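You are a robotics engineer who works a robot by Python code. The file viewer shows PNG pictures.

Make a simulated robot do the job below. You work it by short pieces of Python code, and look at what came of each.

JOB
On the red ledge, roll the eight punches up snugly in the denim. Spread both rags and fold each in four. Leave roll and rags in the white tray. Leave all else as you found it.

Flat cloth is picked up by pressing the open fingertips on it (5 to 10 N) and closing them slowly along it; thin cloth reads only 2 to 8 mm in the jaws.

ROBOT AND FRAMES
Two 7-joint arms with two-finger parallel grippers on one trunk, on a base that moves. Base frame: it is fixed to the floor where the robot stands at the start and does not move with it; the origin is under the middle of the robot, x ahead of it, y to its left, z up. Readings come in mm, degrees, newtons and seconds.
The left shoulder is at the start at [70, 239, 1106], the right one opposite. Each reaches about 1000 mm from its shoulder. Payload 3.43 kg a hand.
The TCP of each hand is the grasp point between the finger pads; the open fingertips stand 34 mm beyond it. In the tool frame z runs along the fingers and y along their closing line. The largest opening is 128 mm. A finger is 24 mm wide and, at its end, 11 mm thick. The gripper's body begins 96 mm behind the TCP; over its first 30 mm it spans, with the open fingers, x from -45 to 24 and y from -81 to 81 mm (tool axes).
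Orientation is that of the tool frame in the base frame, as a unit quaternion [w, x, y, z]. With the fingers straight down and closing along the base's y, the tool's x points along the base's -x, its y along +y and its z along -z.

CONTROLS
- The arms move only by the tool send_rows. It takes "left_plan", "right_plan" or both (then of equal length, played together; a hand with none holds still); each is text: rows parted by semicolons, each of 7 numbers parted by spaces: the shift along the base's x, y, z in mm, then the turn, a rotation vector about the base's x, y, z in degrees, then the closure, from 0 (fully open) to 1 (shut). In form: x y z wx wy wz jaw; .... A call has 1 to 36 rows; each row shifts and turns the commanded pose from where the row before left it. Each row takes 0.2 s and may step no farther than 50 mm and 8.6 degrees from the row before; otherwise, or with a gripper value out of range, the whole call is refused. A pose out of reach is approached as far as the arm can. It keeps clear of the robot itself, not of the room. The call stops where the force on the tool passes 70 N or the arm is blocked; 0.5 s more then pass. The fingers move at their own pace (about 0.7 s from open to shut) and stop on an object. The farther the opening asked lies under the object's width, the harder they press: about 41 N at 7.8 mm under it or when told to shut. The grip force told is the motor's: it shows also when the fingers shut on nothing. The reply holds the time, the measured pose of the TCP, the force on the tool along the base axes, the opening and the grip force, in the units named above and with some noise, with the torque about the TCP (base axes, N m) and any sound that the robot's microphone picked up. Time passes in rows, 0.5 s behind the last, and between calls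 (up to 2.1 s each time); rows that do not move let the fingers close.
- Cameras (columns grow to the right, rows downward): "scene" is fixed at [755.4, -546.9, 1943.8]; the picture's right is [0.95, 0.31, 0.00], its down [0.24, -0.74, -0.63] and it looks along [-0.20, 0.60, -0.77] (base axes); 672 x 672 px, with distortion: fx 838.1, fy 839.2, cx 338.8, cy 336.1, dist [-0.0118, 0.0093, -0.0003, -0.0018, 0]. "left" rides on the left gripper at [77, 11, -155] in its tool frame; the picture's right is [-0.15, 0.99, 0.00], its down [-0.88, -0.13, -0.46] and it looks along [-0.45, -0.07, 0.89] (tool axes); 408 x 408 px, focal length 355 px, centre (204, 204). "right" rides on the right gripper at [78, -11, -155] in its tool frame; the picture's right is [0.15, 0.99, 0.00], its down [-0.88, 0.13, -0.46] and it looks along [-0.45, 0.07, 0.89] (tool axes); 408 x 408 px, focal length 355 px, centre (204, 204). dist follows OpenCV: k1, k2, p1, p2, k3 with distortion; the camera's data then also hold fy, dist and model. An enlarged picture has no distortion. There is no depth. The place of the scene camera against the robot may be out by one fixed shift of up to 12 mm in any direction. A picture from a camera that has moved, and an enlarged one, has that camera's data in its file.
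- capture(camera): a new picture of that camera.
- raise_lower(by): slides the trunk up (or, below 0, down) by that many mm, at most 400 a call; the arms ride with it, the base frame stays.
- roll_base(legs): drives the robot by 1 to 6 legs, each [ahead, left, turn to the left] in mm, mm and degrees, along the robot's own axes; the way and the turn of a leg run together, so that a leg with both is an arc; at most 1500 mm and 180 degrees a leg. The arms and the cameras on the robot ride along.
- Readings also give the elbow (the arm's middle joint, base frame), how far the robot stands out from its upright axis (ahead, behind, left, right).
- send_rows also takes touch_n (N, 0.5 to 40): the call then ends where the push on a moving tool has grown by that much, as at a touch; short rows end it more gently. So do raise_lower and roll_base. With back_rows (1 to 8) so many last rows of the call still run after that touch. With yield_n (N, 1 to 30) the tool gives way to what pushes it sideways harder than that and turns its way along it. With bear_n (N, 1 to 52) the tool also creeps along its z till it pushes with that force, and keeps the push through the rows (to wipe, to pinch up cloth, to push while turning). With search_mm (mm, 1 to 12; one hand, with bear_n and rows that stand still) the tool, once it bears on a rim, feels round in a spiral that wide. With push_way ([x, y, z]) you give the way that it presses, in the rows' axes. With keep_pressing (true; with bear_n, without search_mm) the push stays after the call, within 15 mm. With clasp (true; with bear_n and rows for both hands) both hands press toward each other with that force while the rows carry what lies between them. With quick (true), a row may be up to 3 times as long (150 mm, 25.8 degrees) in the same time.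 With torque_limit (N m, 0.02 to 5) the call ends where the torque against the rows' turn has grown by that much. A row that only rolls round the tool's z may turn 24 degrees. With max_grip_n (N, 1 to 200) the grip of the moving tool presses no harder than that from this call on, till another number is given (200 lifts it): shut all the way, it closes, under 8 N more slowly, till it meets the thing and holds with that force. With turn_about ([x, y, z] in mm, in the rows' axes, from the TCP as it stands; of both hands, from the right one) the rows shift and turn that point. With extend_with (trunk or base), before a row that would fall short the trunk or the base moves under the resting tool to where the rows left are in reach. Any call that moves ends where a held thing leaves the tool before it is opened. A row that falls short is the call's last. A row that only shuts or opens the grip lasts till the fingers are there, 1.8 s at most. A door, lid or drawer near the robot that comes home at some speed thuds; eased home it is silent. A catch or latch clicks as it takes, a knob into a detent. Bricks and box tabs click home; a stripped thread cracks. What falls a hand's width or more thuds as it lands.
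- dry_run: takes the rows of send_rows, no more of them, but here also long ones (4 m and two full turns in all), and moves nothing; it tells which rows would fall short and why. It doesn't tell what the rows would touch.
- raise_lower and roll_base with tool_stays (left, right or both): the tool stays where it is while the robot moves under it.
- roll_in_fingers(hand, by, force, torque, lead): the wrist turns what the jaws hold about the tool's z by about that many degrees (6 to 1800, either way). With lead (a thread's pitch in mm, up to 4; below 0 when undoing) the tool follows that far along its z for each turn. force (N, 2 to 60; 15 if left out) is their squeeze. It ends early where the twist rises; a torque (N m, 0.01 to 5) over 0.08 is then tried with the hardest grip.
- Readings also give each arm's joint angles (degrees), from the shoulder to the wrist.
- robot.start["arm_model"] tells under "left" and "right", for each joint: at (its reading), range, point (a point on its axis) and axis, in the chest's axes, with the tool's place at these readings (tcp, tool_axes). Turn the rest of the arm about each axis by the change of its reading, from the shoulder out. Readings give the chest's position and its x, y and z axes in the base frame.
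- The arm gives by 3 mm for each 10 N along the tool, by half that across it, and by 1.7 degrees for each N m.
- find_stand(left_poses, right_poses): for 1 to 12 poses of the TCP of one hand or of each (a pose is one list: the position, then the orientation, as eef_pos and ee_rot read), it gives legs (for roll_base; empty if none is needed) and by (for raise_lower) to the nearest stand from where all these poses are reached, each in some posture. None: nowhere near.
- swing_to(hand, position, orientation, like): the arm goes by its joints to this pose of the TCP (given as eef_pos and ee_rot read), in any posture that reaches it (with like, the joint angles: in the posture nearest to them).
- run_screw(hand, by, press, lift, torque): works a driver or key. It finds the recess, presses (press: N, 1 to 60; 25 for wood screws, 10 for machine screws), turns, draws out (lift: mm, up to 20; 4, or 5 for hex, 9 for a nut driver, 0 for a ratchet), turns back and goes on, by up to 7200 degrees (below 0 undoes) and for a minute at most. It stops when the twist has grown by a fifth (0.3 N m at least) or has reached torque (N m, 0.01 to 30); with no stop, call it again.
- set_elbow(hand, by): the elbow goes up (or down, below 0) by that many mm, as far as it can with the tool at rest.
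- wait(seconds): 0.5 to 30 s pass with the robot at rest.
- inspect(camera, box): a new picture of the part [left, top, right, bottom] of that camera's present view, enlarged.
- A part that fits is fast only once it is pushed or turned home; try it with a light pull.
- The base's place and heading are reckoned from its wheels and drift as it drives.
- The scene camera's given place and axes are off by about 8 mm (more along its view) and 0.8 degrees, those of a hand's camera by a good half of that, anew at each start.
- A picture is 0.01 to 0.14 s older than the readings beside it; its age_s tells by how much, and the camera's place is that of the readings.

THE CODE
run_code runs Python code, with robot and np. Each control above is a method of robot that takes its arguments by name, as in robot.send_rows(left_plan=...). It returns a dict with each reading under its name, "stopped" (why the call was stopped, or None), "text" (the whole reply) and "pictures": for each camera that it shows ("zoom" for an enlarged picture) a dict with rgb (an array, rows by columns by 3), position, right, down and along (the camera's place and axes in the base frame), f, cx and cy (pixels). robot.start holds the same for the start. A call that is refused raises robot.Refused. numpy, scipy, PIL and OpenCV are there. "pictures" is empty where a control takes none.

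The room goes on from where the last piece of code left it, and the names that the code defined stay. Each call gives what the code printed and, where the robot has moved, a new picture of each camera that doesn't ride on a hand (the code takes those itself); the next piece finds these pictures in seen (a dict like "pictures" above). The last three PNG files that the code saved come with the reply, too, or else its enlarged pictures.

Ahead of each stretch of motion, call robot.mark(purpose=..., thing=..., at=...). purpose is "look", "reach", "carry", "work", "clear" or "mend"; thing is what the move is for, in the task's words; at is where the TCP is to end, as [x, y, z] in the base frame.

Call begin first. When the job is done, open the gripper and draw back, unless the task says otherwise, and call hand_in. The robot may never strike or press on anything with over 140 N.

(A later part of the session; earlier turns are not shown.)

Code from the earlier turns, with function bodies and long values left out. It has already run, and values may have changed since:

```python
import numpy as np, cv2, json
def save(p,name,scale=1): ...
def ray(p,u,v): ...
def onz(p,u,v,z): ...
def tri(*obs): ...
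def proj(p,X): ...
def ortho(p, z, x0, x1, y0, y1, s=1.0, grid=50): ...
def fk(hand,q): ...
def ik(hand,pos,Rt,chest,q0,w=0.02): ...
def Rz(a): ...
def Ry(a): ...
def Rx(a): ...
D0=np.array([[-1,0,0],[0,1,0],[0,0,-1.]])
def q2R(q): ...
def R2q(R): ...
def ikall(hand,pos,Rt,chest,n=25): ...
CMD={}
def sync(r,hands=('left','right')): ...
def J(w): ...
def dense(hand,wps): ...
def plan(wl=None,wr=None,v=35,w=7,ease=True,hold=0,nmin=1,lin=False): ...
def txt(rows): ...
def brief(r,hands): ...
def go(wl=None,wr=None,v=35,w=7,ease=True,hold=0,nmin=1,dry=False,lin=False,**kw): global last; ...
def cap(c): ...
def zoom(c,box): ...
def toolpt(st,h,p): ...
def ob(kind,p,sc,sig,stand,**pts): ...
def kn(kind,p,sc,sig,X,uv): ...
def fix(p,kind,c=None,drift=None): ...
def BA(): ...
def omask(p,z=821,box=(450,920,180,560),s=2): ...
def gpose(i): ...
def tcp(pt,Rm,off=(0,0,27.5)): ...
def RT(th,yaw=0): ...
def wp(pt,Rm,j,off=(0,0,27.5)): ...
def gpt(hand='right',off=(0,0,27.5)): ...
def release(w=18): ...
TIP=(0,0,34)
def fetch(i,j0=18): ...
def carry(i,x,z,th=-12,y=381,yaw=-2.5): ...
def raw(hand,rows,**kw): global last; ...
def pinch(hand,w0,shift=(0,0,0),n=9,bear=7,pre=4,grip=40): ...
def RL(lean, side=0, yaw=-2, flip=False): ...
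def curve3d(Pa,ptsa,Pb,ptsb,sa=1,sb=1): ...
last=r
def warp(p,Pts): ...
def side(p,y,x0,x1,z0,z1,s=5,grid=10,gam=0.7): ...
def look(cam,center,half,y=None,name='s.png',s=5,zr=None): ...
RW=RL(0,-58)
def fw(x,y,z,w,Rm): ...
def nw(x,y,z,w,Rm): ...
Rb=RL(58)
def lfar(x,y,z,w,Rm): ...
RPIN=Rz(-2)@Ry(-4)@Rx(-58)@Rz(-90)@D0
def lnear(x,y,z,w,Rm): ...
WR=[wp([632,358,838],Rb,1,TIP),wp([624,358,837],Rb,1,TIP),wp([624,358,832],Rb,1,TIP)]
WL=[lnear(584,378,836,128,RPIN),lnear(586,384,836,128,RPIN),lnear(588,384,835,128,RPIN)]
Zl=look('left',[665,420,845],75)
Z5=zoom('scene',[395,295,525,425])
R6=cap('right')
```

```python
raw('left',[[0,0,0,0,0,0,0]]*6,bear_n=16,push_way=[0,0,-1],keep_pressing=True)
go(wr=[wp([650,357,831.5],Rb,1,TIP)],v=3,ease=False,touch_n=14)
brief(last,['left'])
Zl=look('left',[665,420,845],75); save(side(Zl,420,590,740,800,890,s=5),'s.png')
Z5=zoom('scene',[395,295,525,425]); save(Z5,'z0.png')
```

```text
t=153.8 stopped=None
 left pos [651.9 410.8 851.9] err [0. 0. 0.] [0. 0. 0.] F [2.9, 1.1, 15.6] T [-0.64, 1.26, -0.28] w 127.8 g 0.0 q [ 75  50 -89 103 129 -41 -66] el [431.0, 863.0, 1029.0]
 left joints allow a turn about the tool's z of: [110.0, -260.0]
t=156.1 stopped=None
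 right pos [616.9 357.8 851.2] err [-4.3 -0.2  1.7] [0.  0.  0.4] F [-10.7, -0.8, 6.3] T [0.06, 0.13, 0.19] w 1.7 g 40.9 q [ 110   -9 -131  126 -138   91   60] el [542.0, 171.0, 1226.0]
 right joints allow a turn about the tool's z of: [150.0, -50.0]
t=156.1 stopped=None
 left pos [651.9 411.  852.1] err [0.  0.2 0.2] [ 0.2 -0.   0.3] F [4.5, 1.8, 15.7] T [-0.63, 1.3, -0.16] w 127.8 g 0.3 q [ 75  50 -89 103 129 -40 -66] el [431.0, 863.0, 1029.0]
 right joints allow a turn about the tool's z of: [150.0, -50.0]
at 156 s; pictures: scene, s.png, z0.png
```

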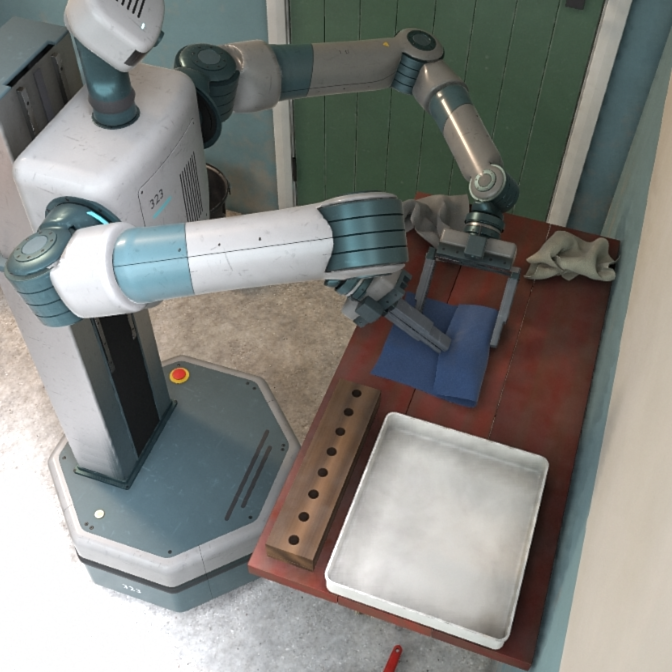

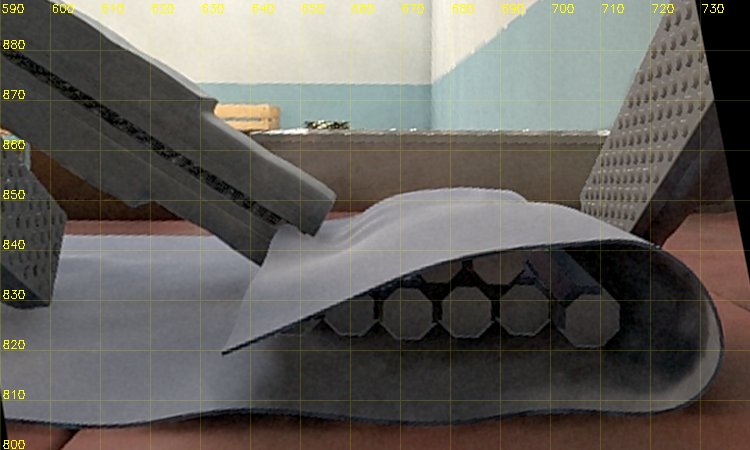

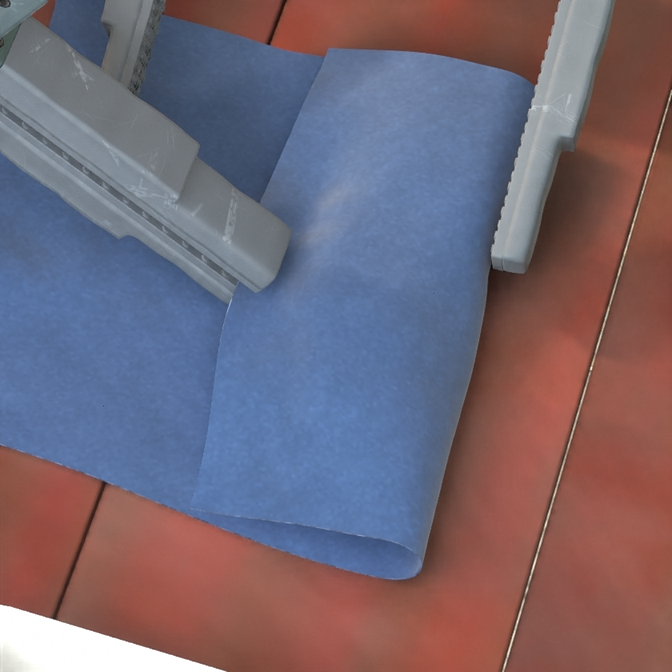

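```python
sync(last,['left'])
c=CMD['left'][0]
# the left arm's aim lies about 5 mm under its reading while it presses
raw('left',[[0,0,4,0,0,0,0],[3,0,3,0,0,0,0],[6,0,0,0,0,0,0],[6,0,-1.5,0,0,0,0]])
raw('left',[[0,0,0,0,0,0,0]]*6,bear_n=18,push_way=[0,0,-1],keep_pressing=True)
go(wr=[wp([664,356.5,831.5],Rb,1,TIP)],v=2.5,ease=False,touch_n=16)
brief(last,['left'])
Zl=look('left',[680,420,845],70); save(side(Zl,420,605,745,800,890,s=5),'s.png')
Z5=zoom('scene',[405,295,535,425]); save(Z5,'z0.png')
```

```text
t=157.4 stopped=None
 left pos [665.3 410.4 853.2] err [0. 0. 0.] [0. 0. 0.] F [-0.7, 0.5, 6.1] T [-0.52, 0.67, -0.23] w 127.8 g 0.1 q [ 75  49 -88 101 129 -42 -67] el [437.0, 857.0, 1028.0]
 left joints allow a turn about the tool's z of: [110.0, -260.0]
t=158.7 stopped=None
 left pos [665.8 410.8 851.6] err [0. 0. 0.] [0. 0. 0.] F [0.2, 0.7, 17.5] T [-0.69, 1.32, -0.23] w 127.8 g 0.1 q [ 74  48 -88 100 130 -43 -68] el [437.0, 855.0, 1024.0]
 left joints allow a turn about the tool's z of: [110.0, -260.0]
t=160.2 stopped=None
 right pos [630.2 357.4 851.2] err [-5.  -0.1  1.7] [ 0.1 -0.   0.5] F [-9.1, -0.8, 6.2] T [0.09, 0.08, 0.22] w 1.7 g 41.6 q [ 107   -6 -130  124 -140   91   56] el [550.0, 151.0, 1213.0]
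 right joints allow a turn about the tool's z of: [150.0, -60.0]
t=160.2 stopped=None
 left pos [665.9 410.9 851.7] err [0.1 0.1 0.1] [-0.  -0.1  0.1] F [1.2, 1.2, 16.8] T [-0.68, 1.27, -0.18] w 127.8 g 0.1 q [ 74  48 -88 100 130 -43 -68] el [437.0, 855.0, 1025.0]
 right joints allow a turn about the tool's z of: [150.0, -60.0]
at 160 s; pictures: scene, s.png, z0.png
```

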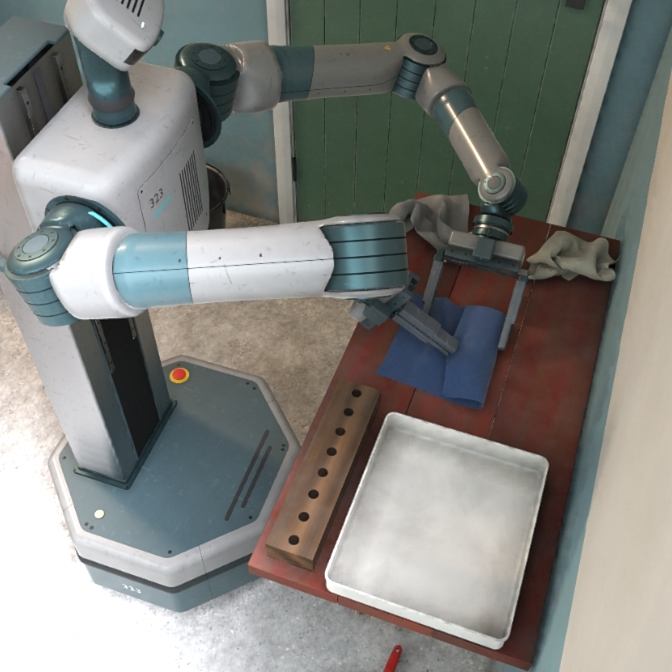

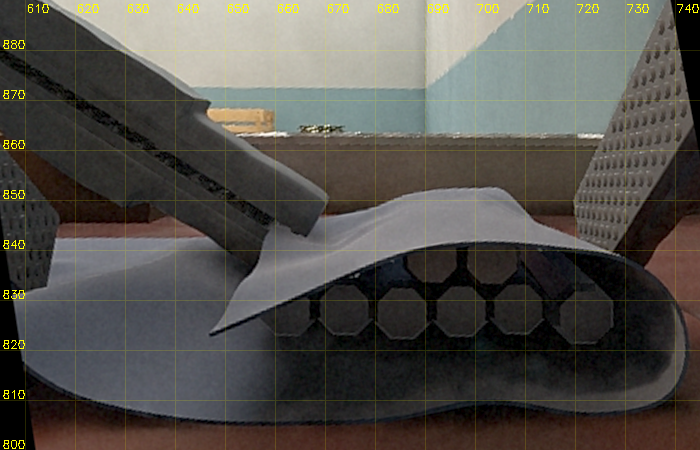

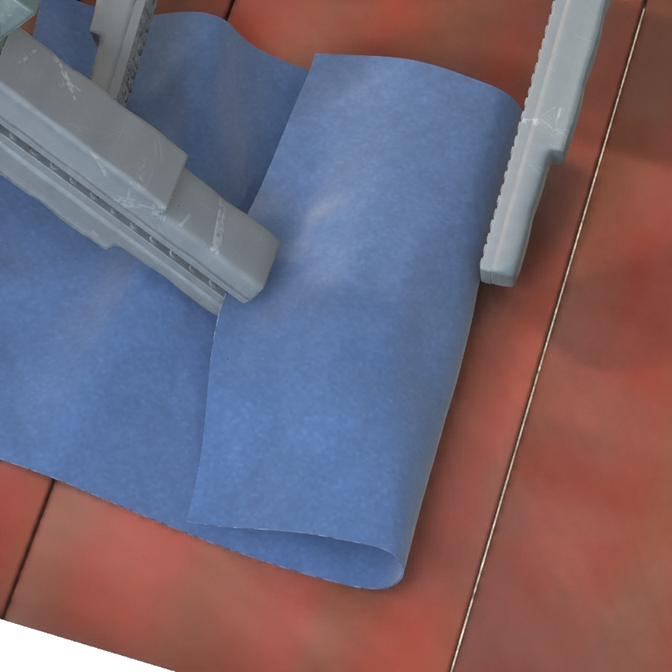

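```python
go(wr=[wp([659.5,356.5,831.7],Rb,1,TIP)],v=3)
OC=np.array([12,-68,34.])
sync(last,['left']); c0=gpt('left',OC); print(c0)
RPIN2=Rz(-2)@Ry(-18)@Rx(-58)@Rz(-90)@D0
robot.mark(purpose='work',thing="draw the denim's tail tight round the punches",at=tcp(c0+[-26,1,0],RPIN2,OC).tolist())
go(wl=[wp(c0+[0,0,0],RPIN2,0,OC),wp(c0+[-26,1,0],RPIN2,0,OC)],v=3.5,w=4,ease=False,lin=True,bear_n=18,push_way=[0,0,-1],keep_pressing=True)
brief(last,['right'])
Zl=look('left',[690,420,845],65); save(side(Zl,420,620,750,800,890,s=5),'s.png')
Z5=zoom('scene',[385,285,535,435]); save(Z5,'z0.png')
```

```text
t=160.9 stopped=None
 right pos [629.7 357.5 851.1] err [-1.  -0.   1.4] [ 0.1 -0.2  0.3] F [-3.6, 0.4, 5.2] T [0.05, 0.0, 0.1] w 1.7 g 41.1 q [ 107   -6 -129  124 -140   92   56] el [550.0, 152.0, 1212.0]
 right joints allow a turn about the tool's z of: [150.0, -60.0]
[598.1 390.  821.7]
t=164.3 stopped=None
 left pos [634.8 410.6 871.7] err [ 5.9 -0.9  2.2] [-0.2 -1.7  1.2] F [15.6, -0.6, 19.1] T [-0.87, 0.74, -0.03] w 125.5 g 0.1 q [ 76  55 -90 115 111 -28 -63] el [405.0, 888.0, 1040.0]
 left joints allow a turn about the tool's z of: [110.0, -280.0]
t=164.3 stopped=None
 right pos [628.9 357.2 851.2] err [-1.8 -0.3  1.5] [ 0.1 -0.2  0.4] F [-6.4, -0.6, 6.3] T [0.06, 0.06, 0.17] w 1.7 g 41.0 q [ 107   -7 -129  124 -140   92   56] el [550.0, 153.0, 1212.0]
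 left joints allow a turn about the tool's z of: [110.0, -280.0]
at 164 s; pictures: scene, s.png, z0.png
```

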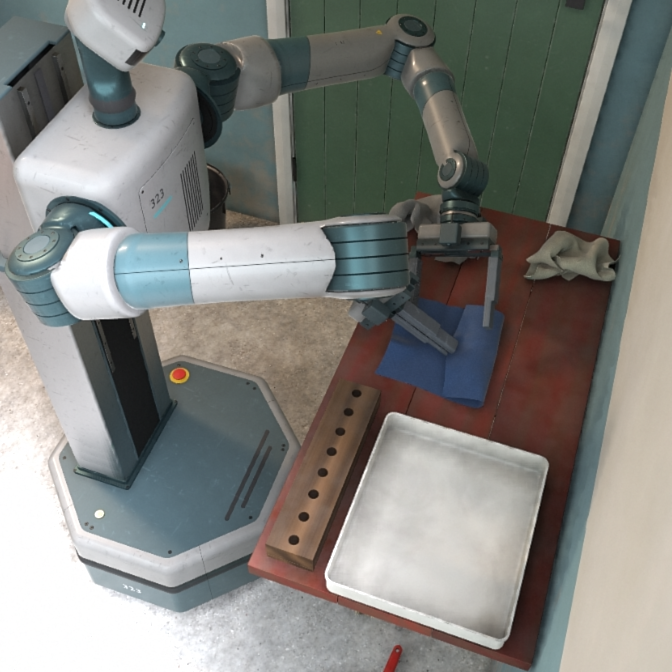

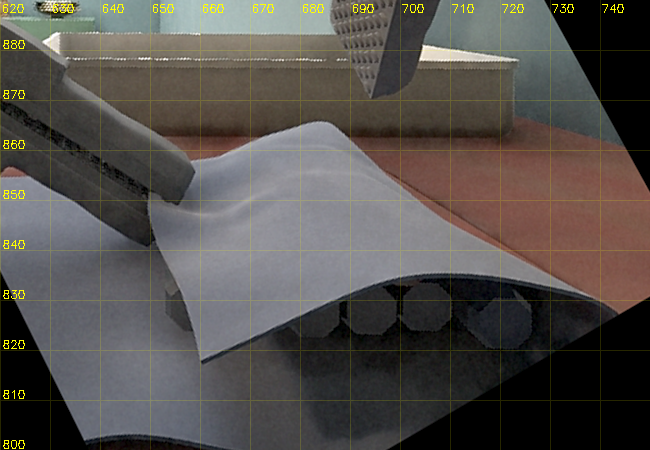

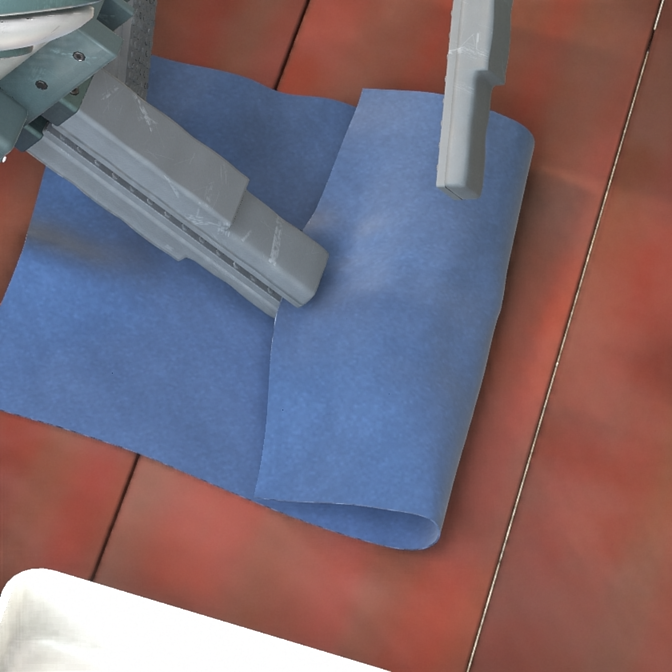

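```python
robot.mark(purpose='work',thing='cinch the denim round the punches',at=tcp([672,356.5,831],Rb,TIP).tolist())
go(wr=[wp([671,356.5,830.5],Rb,1,TIP)],v=1.5,ease=False,touch_n=16)
brief(last,['left'])
Zl=look('left',[690,420,845],65); save(side(Zl,420,620,750,800,890,s=5),'s.png')
Z5=zoom('scene',[405,295,535,425]); save(Z5,'z0.png')
R6=cap('right'); save(R6,'r.png',2)
```

```text
t=166.3 stopped=None
 right pos [635.1 358.5 851.2] err [-7.1  1.   2.7] [0.2 0.2 0.8] F [-16.2, -0.1, 9.6] T [0.08, 0.2, 0.28] w 1.7 g 41.2 q [ 107   -6 -129  123 -140   90   55] el [551.0, 148.0, 1213.0]
 right joints allow a turn about the tool's z of: [150.0, -60.0]
t=166.3 stopped=None
 left pos [634.2 410.7 871.8] err [-0.6  0.1  0.1] [-0.1 -0.2  0.2] F [16.4, -0.5, 18.5] T [-0.95, 0.65, -0.02] w 125.5 g 0.1 q [ 76  55 -91 115 111 -28 -63] el [405.0, 887.0, 1040.0]
 right joints allow a turn about the tool's z of: [150.0, -60.0]
at 166 s; pictures: scene, s.png, z0.png, r.png
```

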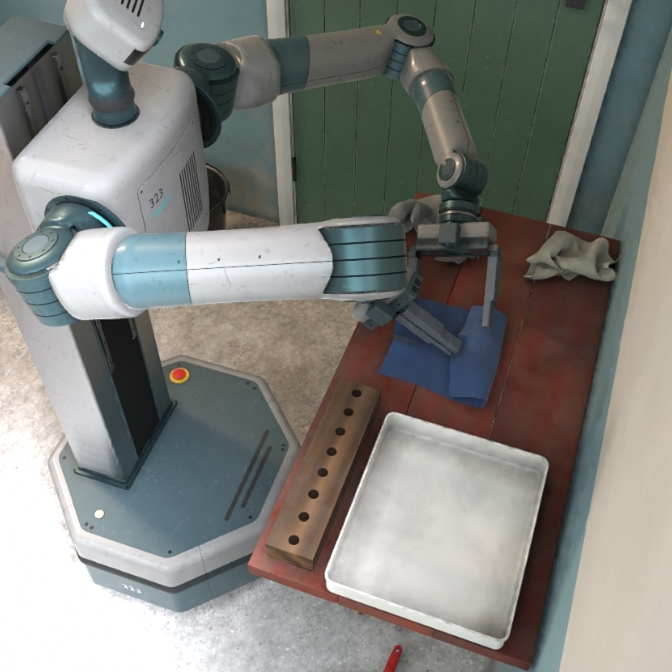

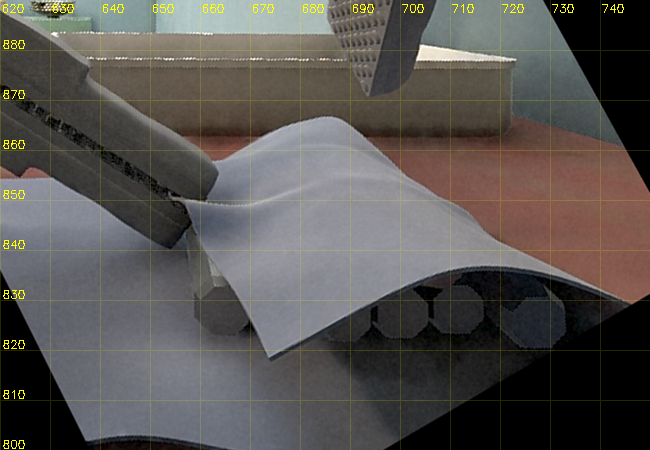

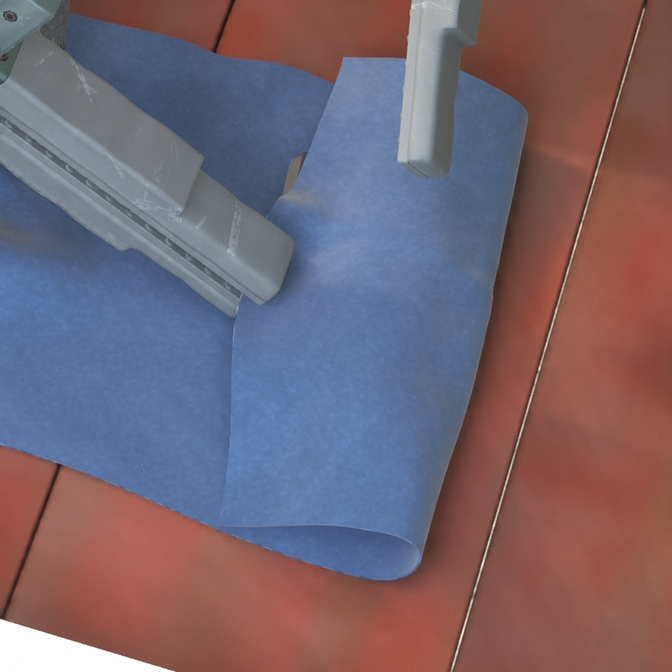

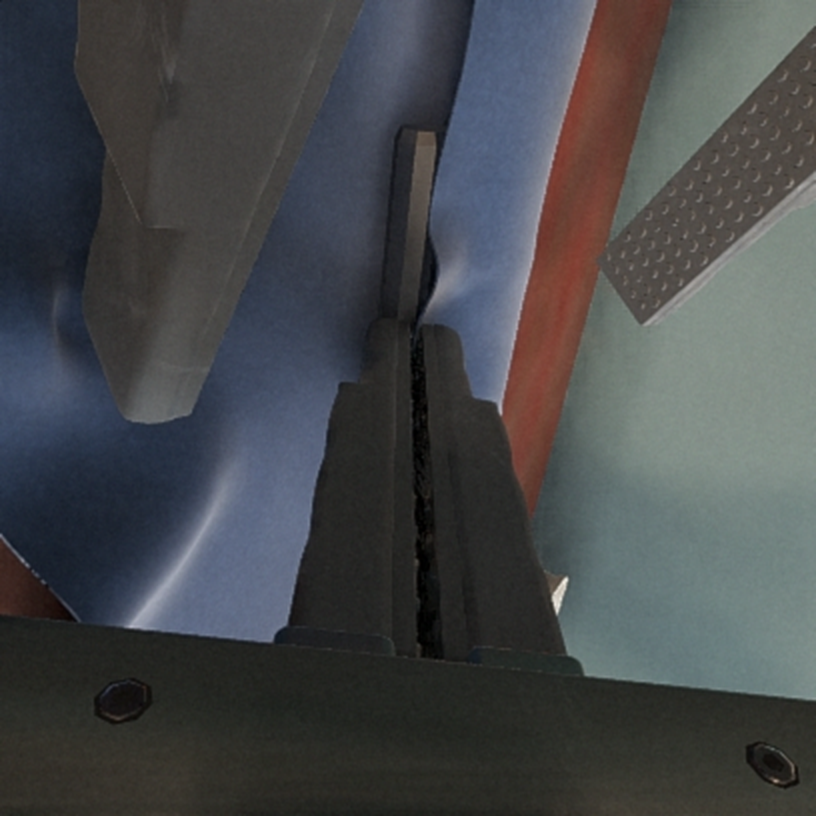

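```python
go(wr=[wp([660,357,832.5],Rb,1,TIP)],v=5)
robot.mark(purpose='work',thing='gather the punches with the denim flap',at=tcp([712,384,839],RPIN,TIP).tolist())
raw('left',[[4,0,7,0,0,0,0],[3,0,9,0,0,0,0]])
sync(last,['left']); print(gpt('left',OC))
go(wl=[lnear(620,385,846,128,Rz(-2)@Ry(-16)@Rx(-58)@Rz(-90)@D0),lnear(644,385,842,128,Rz(-2)@Ry(-9)@Rx(-58)@Rz(-90)@D0),lnear(648,385,835.5,128,RPIN)],v=16,w=5)
Zl=look('left',[700,420,845],65); save(side(Zl,420,630,770,800,890,s=5),'s.png')
Z5=zoom('scene',[385,280,545,440]); save(Z5,'z0.png')
```

```text
t=167.6 stopped=None
 right pos [630.2 357.6 851.4] err [-1.  -0.4  0.9] [ 0.1 -0.1  0.4] F [-3.3, 0.7, 3.6] T [0.07, 0.17, 0.16] w 1.7 g 41.7 q [ 107   -6 -129  124 -140   92   56] el [551.0, 151.0, 1212.0]
 right joints allow a turn about the tool's z of: [150.0, -60.0]
t=168.9 stopped=None
 left pos [635.6 410.7 877.4] err [0. 0. 0.] [0. 0. 0.] F [1.6, 0.0, -3.1] T [-0.47, 0.01, -0.21] w 127.8 g 0.1 q [ 77  54 -90 115 111 -30 -62] el [408.0, 886.0, 1046.0]
 left joints allow a turn about the tool's z of: [110.0, -280.0]
[580.8 391.  827.1]
t=171.1 stopped=None
 left pos [711.6 411.7 857.3] err [ 0.   0.1 -0.6] [ 0.1 -0.1  0. ] F [1.4, 0.4, -1.5] T [-0.28, 0.09, -0.2] w 127.8 g 0.1 q [ 75  45 -85  92 129 -47 -70] el [456.0, 835.0, 1023.0]
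 left joints allow a turn about the tool's z of: [110.0, -260.0]
at 171 s; pictures: scene, s.png, z0.png
```

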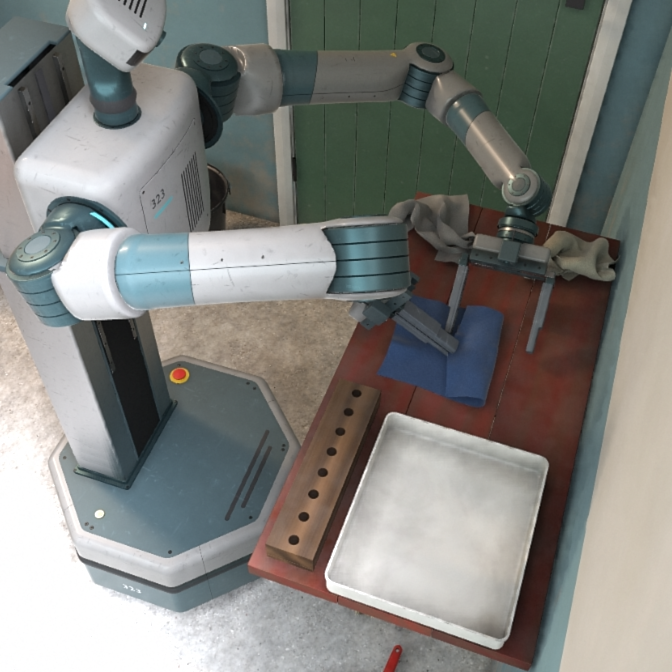

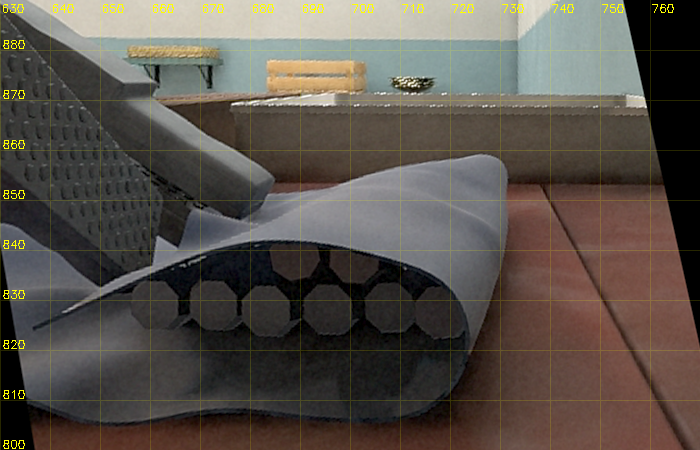

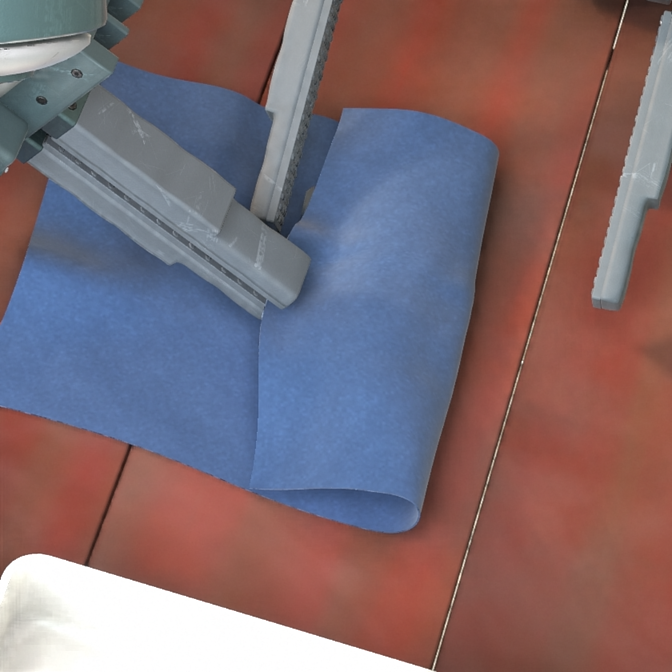

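```python
WR=[wp([655,357,834],Rb,1,TIP),wp([660,357,862],RL(54),1,TIP),wp([705,357.5,890],RL(32),1,TIP),wp([742,358,884],RL(14),1,TIP),wp([762,358,870],RL(6),1,TIP)]
WL=[lnear(648,385,835.5,128,RPIN),lnear(648,385,835.5,128,RPIN),lnear(648,359,834.5,128,RPIN),lnear(660,358,833.5,117,RPIN),lnear(688,357,833.3,92,RPIN)]
go(wl=WL,wr=WR,v=[5,14,18,12,6],w=7)
Zl=look('left',[725,420,845],62); save(side(Zl,420,665,795,800,890,s=5),'s.png')
Z5=zoom('scene',[385,275,555,445]); save(Z5,'z0.png')
```

```text
t=174.8 stopped=None
 left pos [732.8 384.4 853.6] err [-0.8  0.1 -0.9] [-0.1  0.   0. ] F [-0.9, 0.8, -0.2] T [-0.38, 0.27, -0.3] w 91.5 g 0.9 q [ 75  40 -85  88 129 -48 -70] el [476.0, 808.0, 1018.0]
 right pos [758.2 358.3 904. ] err [-0.2  0.2  0.2] [ 0.2 -0.2  0.1] F [-0.4, -0.4, 0.7] T [0.09, -0.1, 0.01] w 1.7 g 41.1 q [ 105    5 -110   74  -76   74  -22] el [557.0, 72.0, 1210.0]
 left joints allow a turn about the tool's z of: [110.0, -260.0] | right joints allow a turn about the tool's z of: [210.0, -150.0]
at 175 s; pictures: scene, s.png, z0.png
```

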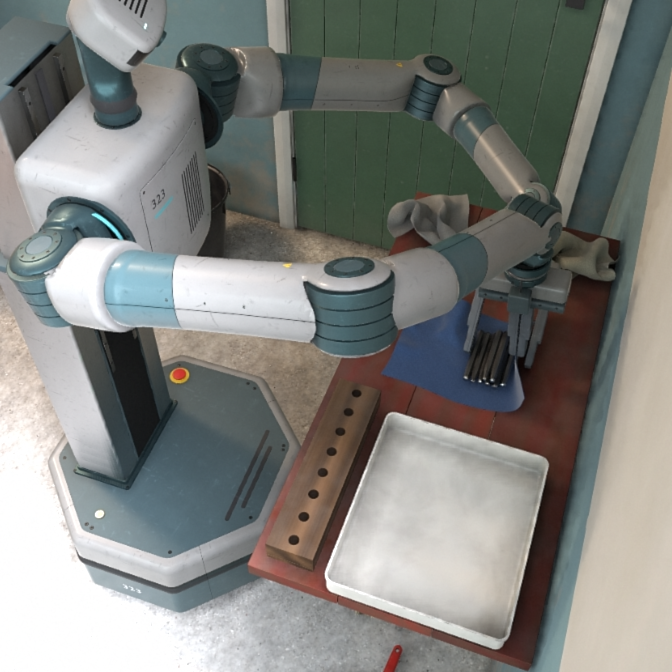

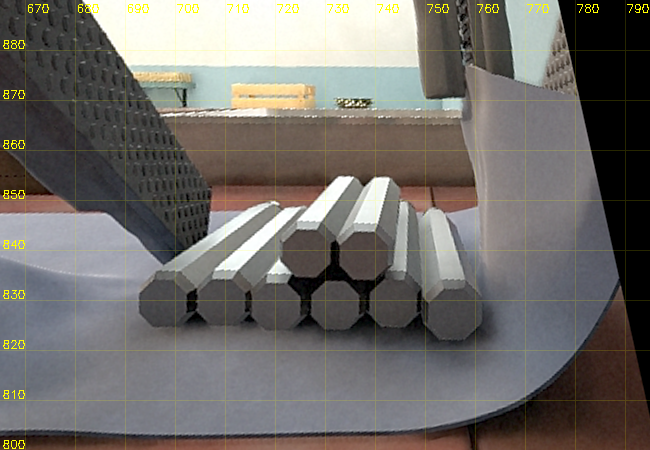

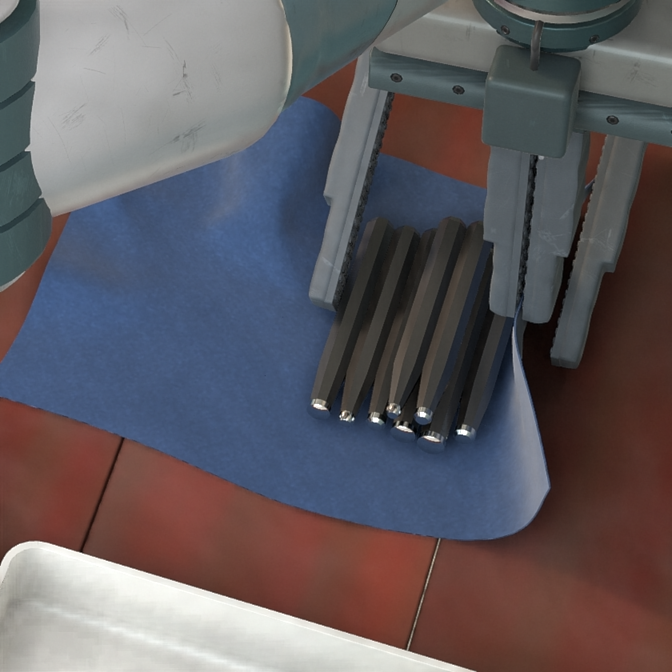

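```python
WR=[wp([760,358,876],RL(7),1,TIP),wp([748,358,896],RL(12),1,TIP),wp([730,358,922],RL(18),1,TIP)]
WL=[lnear(688,357,830.2,92,RPIN),lnear(688,357,830.2,92,RPIN),lnear(688,357,830.2,92,RPIN)]
go(wl=WL,wr=WR,v=[3,5,4],w=7)
Zl=look('left',[725,420,845],55); save(side(Zl,420,675,785,805,890,s=6),'s.png')
Z5=zoom('scene',[440,295,560,415]); save(Z5,'z0.png')
```

```text
t=178.9 stopped=None
 left pos [733.8 384.3 853.1] err [0.2 0.  1.7] [-0.3  0.3  0.2] F [-0.6, 1.4, 4.0] T [-0.46, 0.45, -0.3] w 91.5 g 1.0 q [ 74  40 -85  87 129 -48 -70] el [477.0, 807.0, 1017.0]
 right pos [719.4 357.9 954.2] err [-0.1 -0.5 -0.1] [0.3 0.3 0.2] F [0.1, -0.1, -3.0] T [0.01, 0.06, 0.01] w 1.7 g 41.1 q [ 115    8 -112   93  -84   69   -6] el [535.0, 51.0, 1274.0]
 left joints allow a turn about the tool's z of: [110.0, -260.0] | right joints allow a turn about the tool's z of: [180.0, -160.0]
at 179 s; pictures: scene, s.png, z0.png
```

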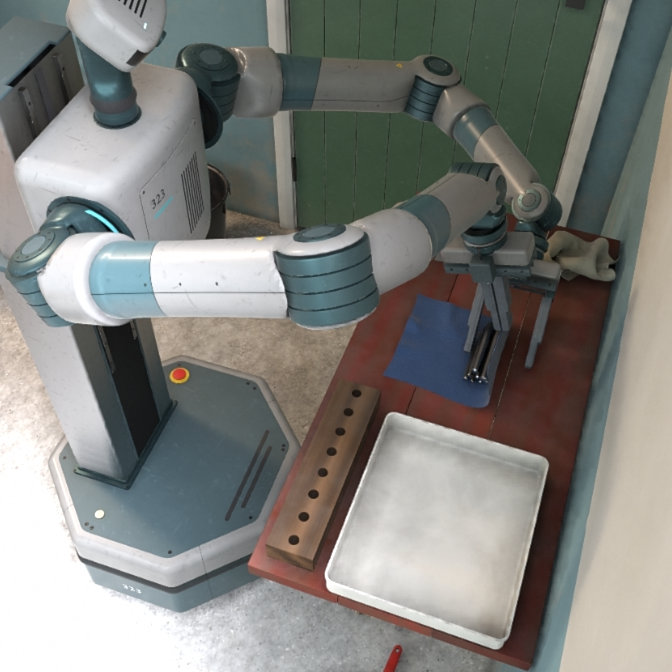

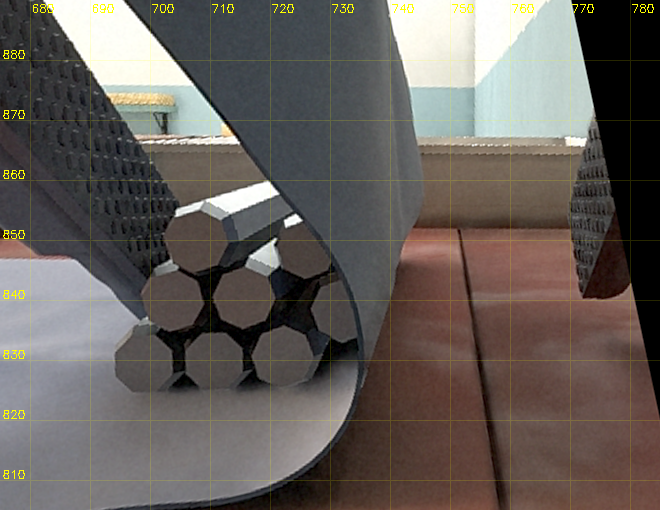

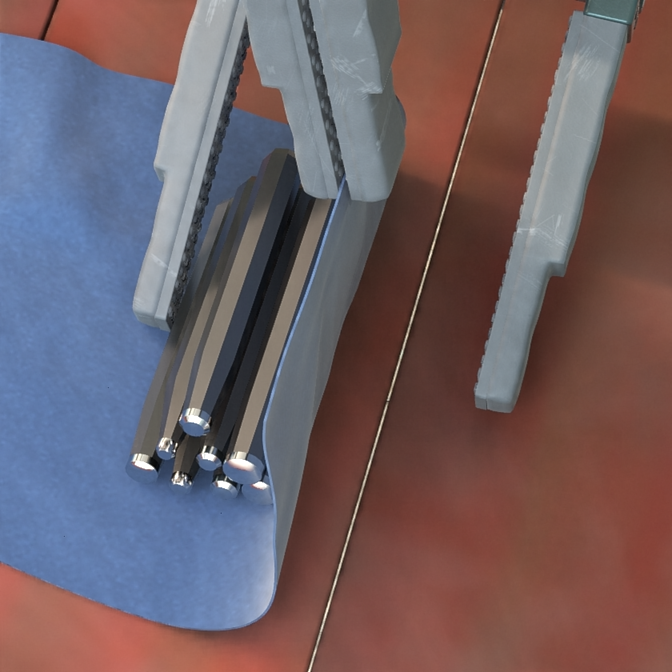

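```python
WR=[wp([730,358,921],RL(19),1,TIP),wp([730,358,919],RL(20),1,TIP),wp([726,358,902],RL(28),1,TIP)]
WL=[lnear(688,357,833.5,75,RW),lnear(688,357,833.2,54,RW),lnear(688.3,357,833.2,52.5,RW)]
go(wl=WL,wr=WR,v=[5,4,5],w=5)
Zl=look('left',[715,420,845],50); save(side(Zl,420,665,775,805,890,s=6),'s.png')
Z5=zoom('scene',[440,295,560,415]); save(Z5,'z0.png')
```

```text
t=181.6 stopped=None
 left pos [716.4 385.2 850.3] err [ 0.9  0.3 -0.9] [ 0.1  0.2 -0. ] F [2.4, 0.6, -0.9] T [-0.33, 0.21, -0.31] w 51.7 g 0.8 q [ 74  41 -85  89 130 -49 -66] el [473.0, 812.0, 1018.0]
 right pos [709.9 358.1 931.7] err [-0.1 -0.5 -0.3] [0.3 0.5 0.1] F [0.1, -0.3, 1.3] T [0.08, 0.18, 0.04] w 1.7 g 41.0 q [ 116    7 -116  102  -98   65    9] el [533.0, 56.0, 1279.0]
 left joints allow a turn about the tool's z of: [110.0, -260.0] | right joints allow a turn about the tool's z of: [180.0, -180.0]
at 182 s; pictures: scene, s.png, z0.png
```

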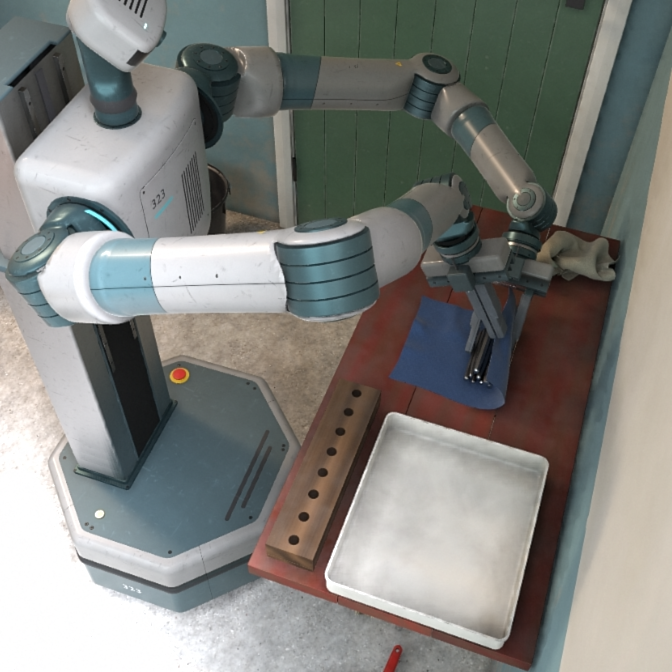

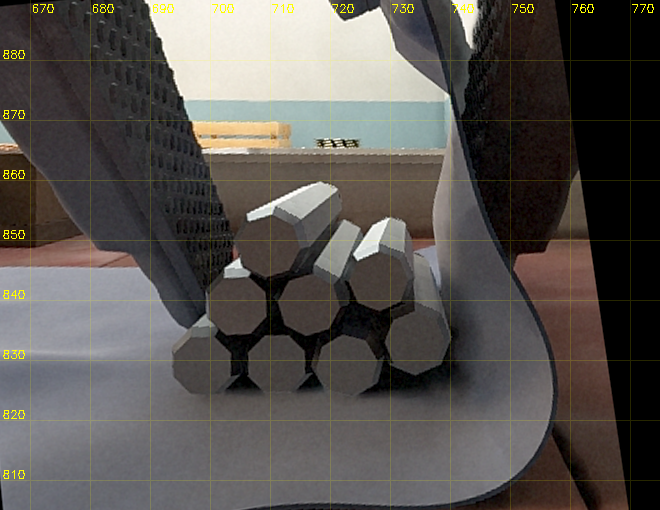

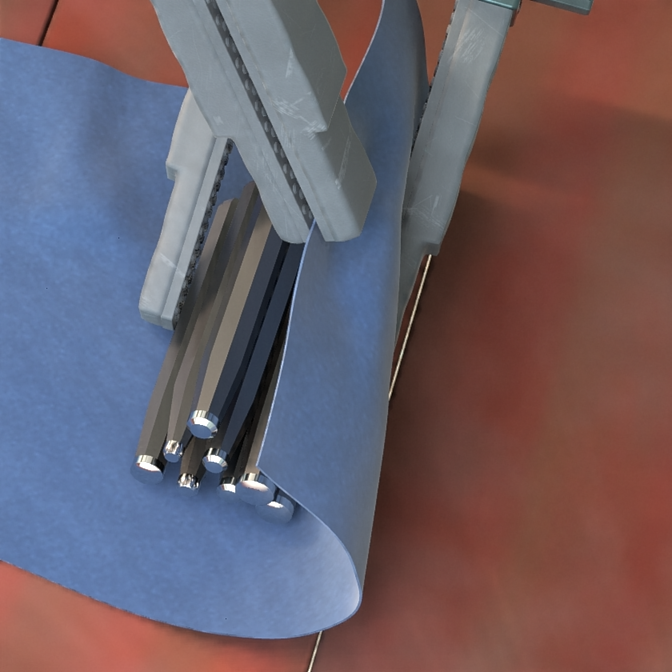

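```python
robot.mark(purpose='work',thing='wrap the denim flap over the punches',at=tcp([686,358,832],Rb,TIP).tolist())
WR=[wp([724,358,902],RL(30),1,TIP),wp([700,358,893],RL(44),1,TIP),wp([680,358,868],RL(54),1,TIP),wp([676,358,844],Rb,1,TIP),wp([679,358,833.5],Rb,1,TIP),wp([686,358,832.3],Rb,1,TIP)]
c=gpt('left',TIP)
WL=[wp([714.8,359,833.8],RW,J(55.5),TIP),wp([716,388,833.8],RW,J(55.5),TIP)]+[wp([716.3,391,833.8],RW,J(55.5),TIP)]*4
go(wl=WL,wr=WR,v=[2,14,16,14,8,5],w=7)
Zl=look('left',[705,420,845],62); save(side(Zl,420,645,775,800,900,s=5),'s.png')
Z5=zoom('scene',[430,295,560,425]); save(Z5,'z0.png')
R6=cap('right'); save(R6,'r.png',2)
```

```text
t=184.9 stopped=None
 left pos [717.5 419.7 850.5] err [ 0.2 -0.1 -1.3] [ 0.   0.2 -0.1] F [1.8, 0.3, -1.6] T [-0.3, 0.12, -0.24] w 54.7 g 0.0 q [ 74  44 -84  88 132 -52 -70] el [460.0, 829.0, 1018.0]
 right pos [655.8 358.8 851.5] err [-1.4 -0.2  1.2] [-0.  -0.1  0.3] F [-3.8, -0.8, 4.4] T [0.08, 0.02, 0.14] w 1.7 g 40.7 q [ 109   -6 -131  121 -140   87   55] el [547.0, 150.0, 1222.0]
 left joints allow a turn about the tool's z of: [110.0, -260.0] | right joints allow a turn about the tool's z of: [160.0, -60.0]
at 185 s; pictures: scene, s.png, z0.png, r.png
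```

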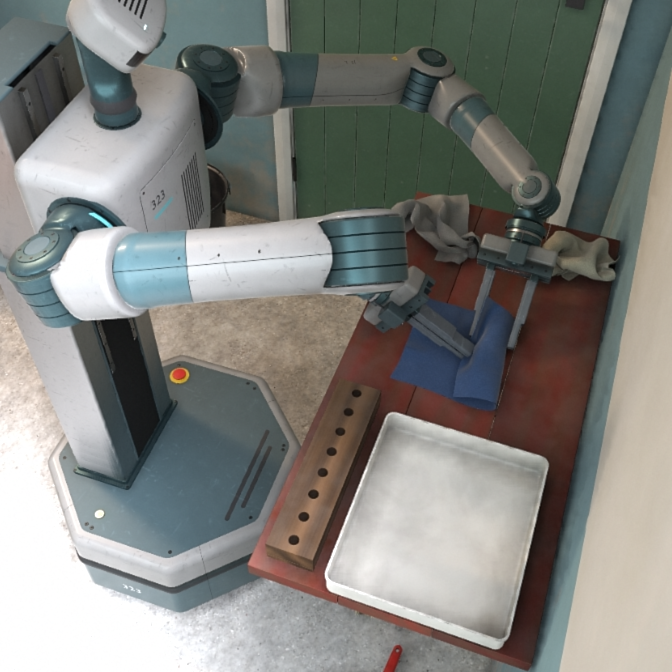

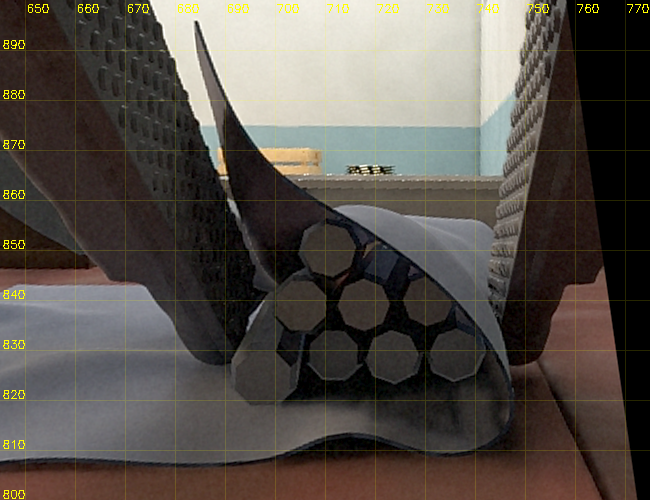

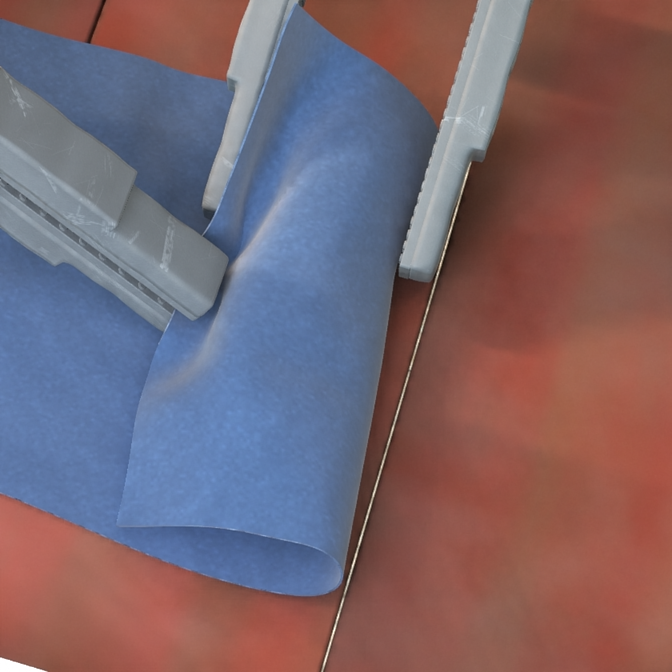

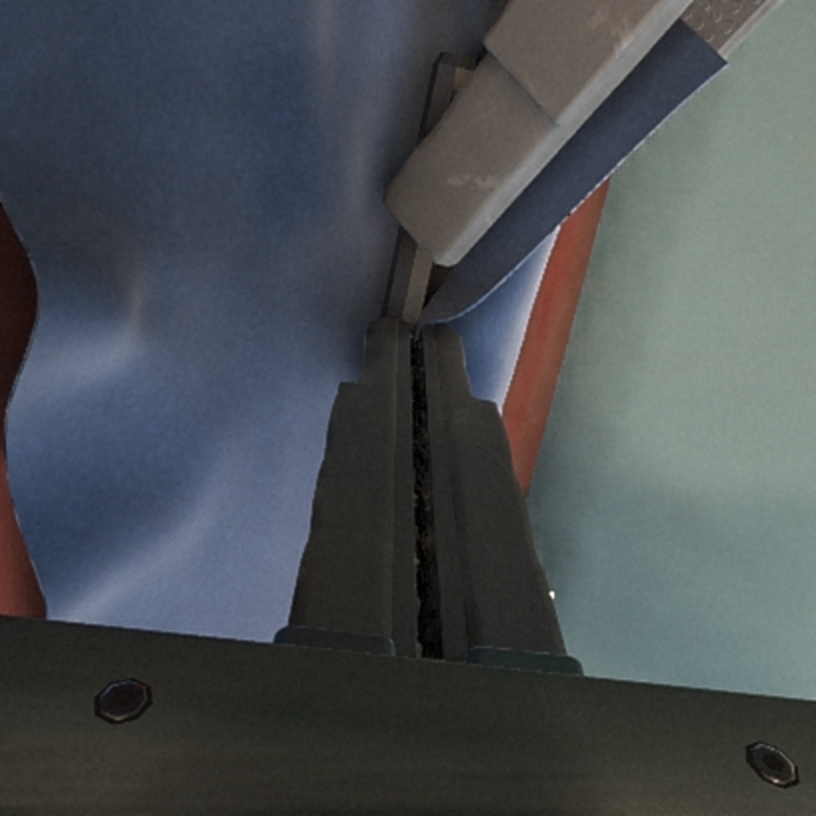

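```python
Q=fix(R6,'right');P=fix(Z5,'scene')
Lc=fix(cap('left'),'left')
u=proj(Zl,[696,420,825.5])
print('front rod head',tri((Q,456/2,60/2),(Zl,*u)))
print(onz(Q,450/2,54/2,831))
print('flap corner -y',onz(P,118,526,822),onz(P,118,526,830))
print('fold -y', onz(P,340,585,830))
Z7=zoom('scene',[370,270,550,450]); save(ortho(fix(Z7,'scene'),821,520,790,230,500,3,grid=20),'o.png')
```

```text
front rod head (array([698.8, 433.8, 828. ]), [0.9, 0.9])
[688.1 435.5 831. ]
flap corner -y [680.5 269.1 822. ] [681.  263.3 830. ]
fold -y [751.9 263.9 830. ]
at 185 s; pictures: o.png
```

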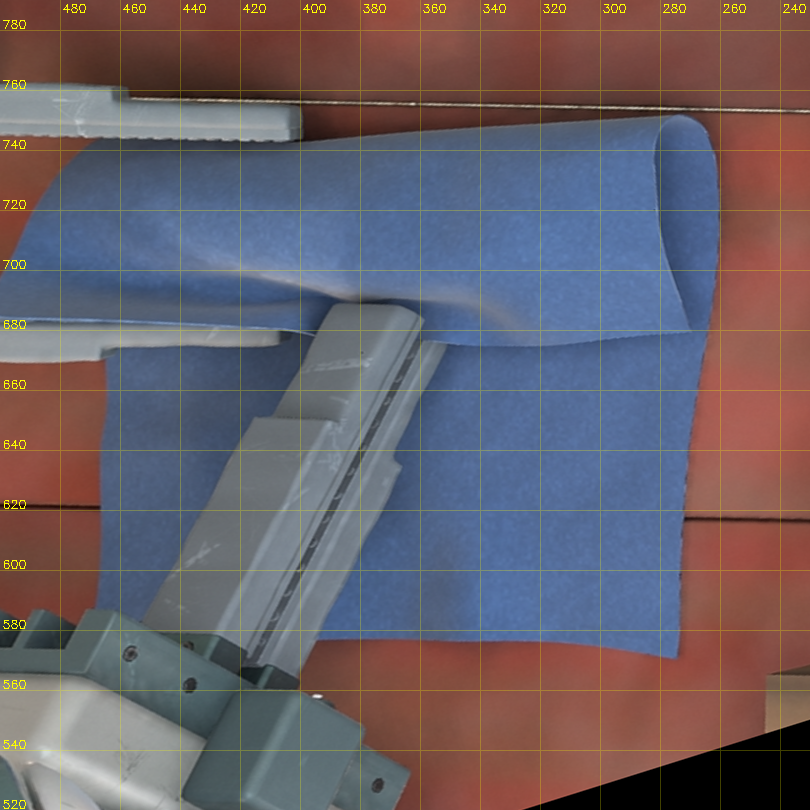

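```python
RP2=Rz(-2)@Ry(-2.5)@Rx(-58)@Rz(-90)@D0
robot.mark(purpose='work',thing='cinch the denim round the punches',at=tcp([695,358,832],Rb,TIP).tolist())
go(wl=[lfar(744.2,391,837,62,RW),lfar(744.2,391,840,92,RP2),lnear(651.5,392,829.5,92,RP2)],v=[3,5,3],w=4,nmin=7)
Zl=look('left',[700,420,845],62); save(side(Zl,420,640,770,800,900,s=5),'s0.png')
go(wl=[lnear(651.5,392,829.5,100,RP2)],wr=[wp([695,358,832.0],Rb,1,TIP)],v=1.5,ease=False)
Zl=look('left',[705,420,845],62); save(side(Zl,420,645,775,800,900,s=5),'s.png')
Z5=zoom('scene',[430,295,560,425]); save(Z5,'z0.png')
```

```text
t=187.2 stopped=None
 left pos [698.8 420.4 851.9] err [1.2 1.2 2.4] [-0.2  0.2  0.2] F [3.9, 3.3, 6.1] T [-0.4, 0.37, -0.28] w 91.8 g 0.6 q [ 74  46 -86  94 130 -48 -69] el [448.0, 844.0, 1022.0]
 left joints allow a turn about the tool's z of: [110.0, -260.0]
t=188.9 stopped=None
 left pos [701.  419.4 851.6] err [-0.6  0.3  1.9] [-0.3  0.7 -0.3] F [1.1, 1.7, 6.0] T [-0.48, 0.51, -0.28] w 98.6 g 1.4 q [ 74  46 -85  92 131 -49 -70] el [450.0, 840.0, 1020.0]
 right pos [663.4 358.7 852.9] err [-2.8 -0.3  2.9] [ 0.1 -0.2  0.5] F [-6.2, -1.1, 8.8] T [0.12, -0.01, 0.15] w 1.7 g 40.9 q [ 109   -6 -131  120 -140   86   54] el [548.0, 145.0, 1223.0]
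 left joints allow a turn about the tool's z of: [110.0, -260.0] | right joints allow a turn about the tool's z of: [160.0, -60.0]
at 189 s; pictures: scene, s0.png, s.png, z0.png
```

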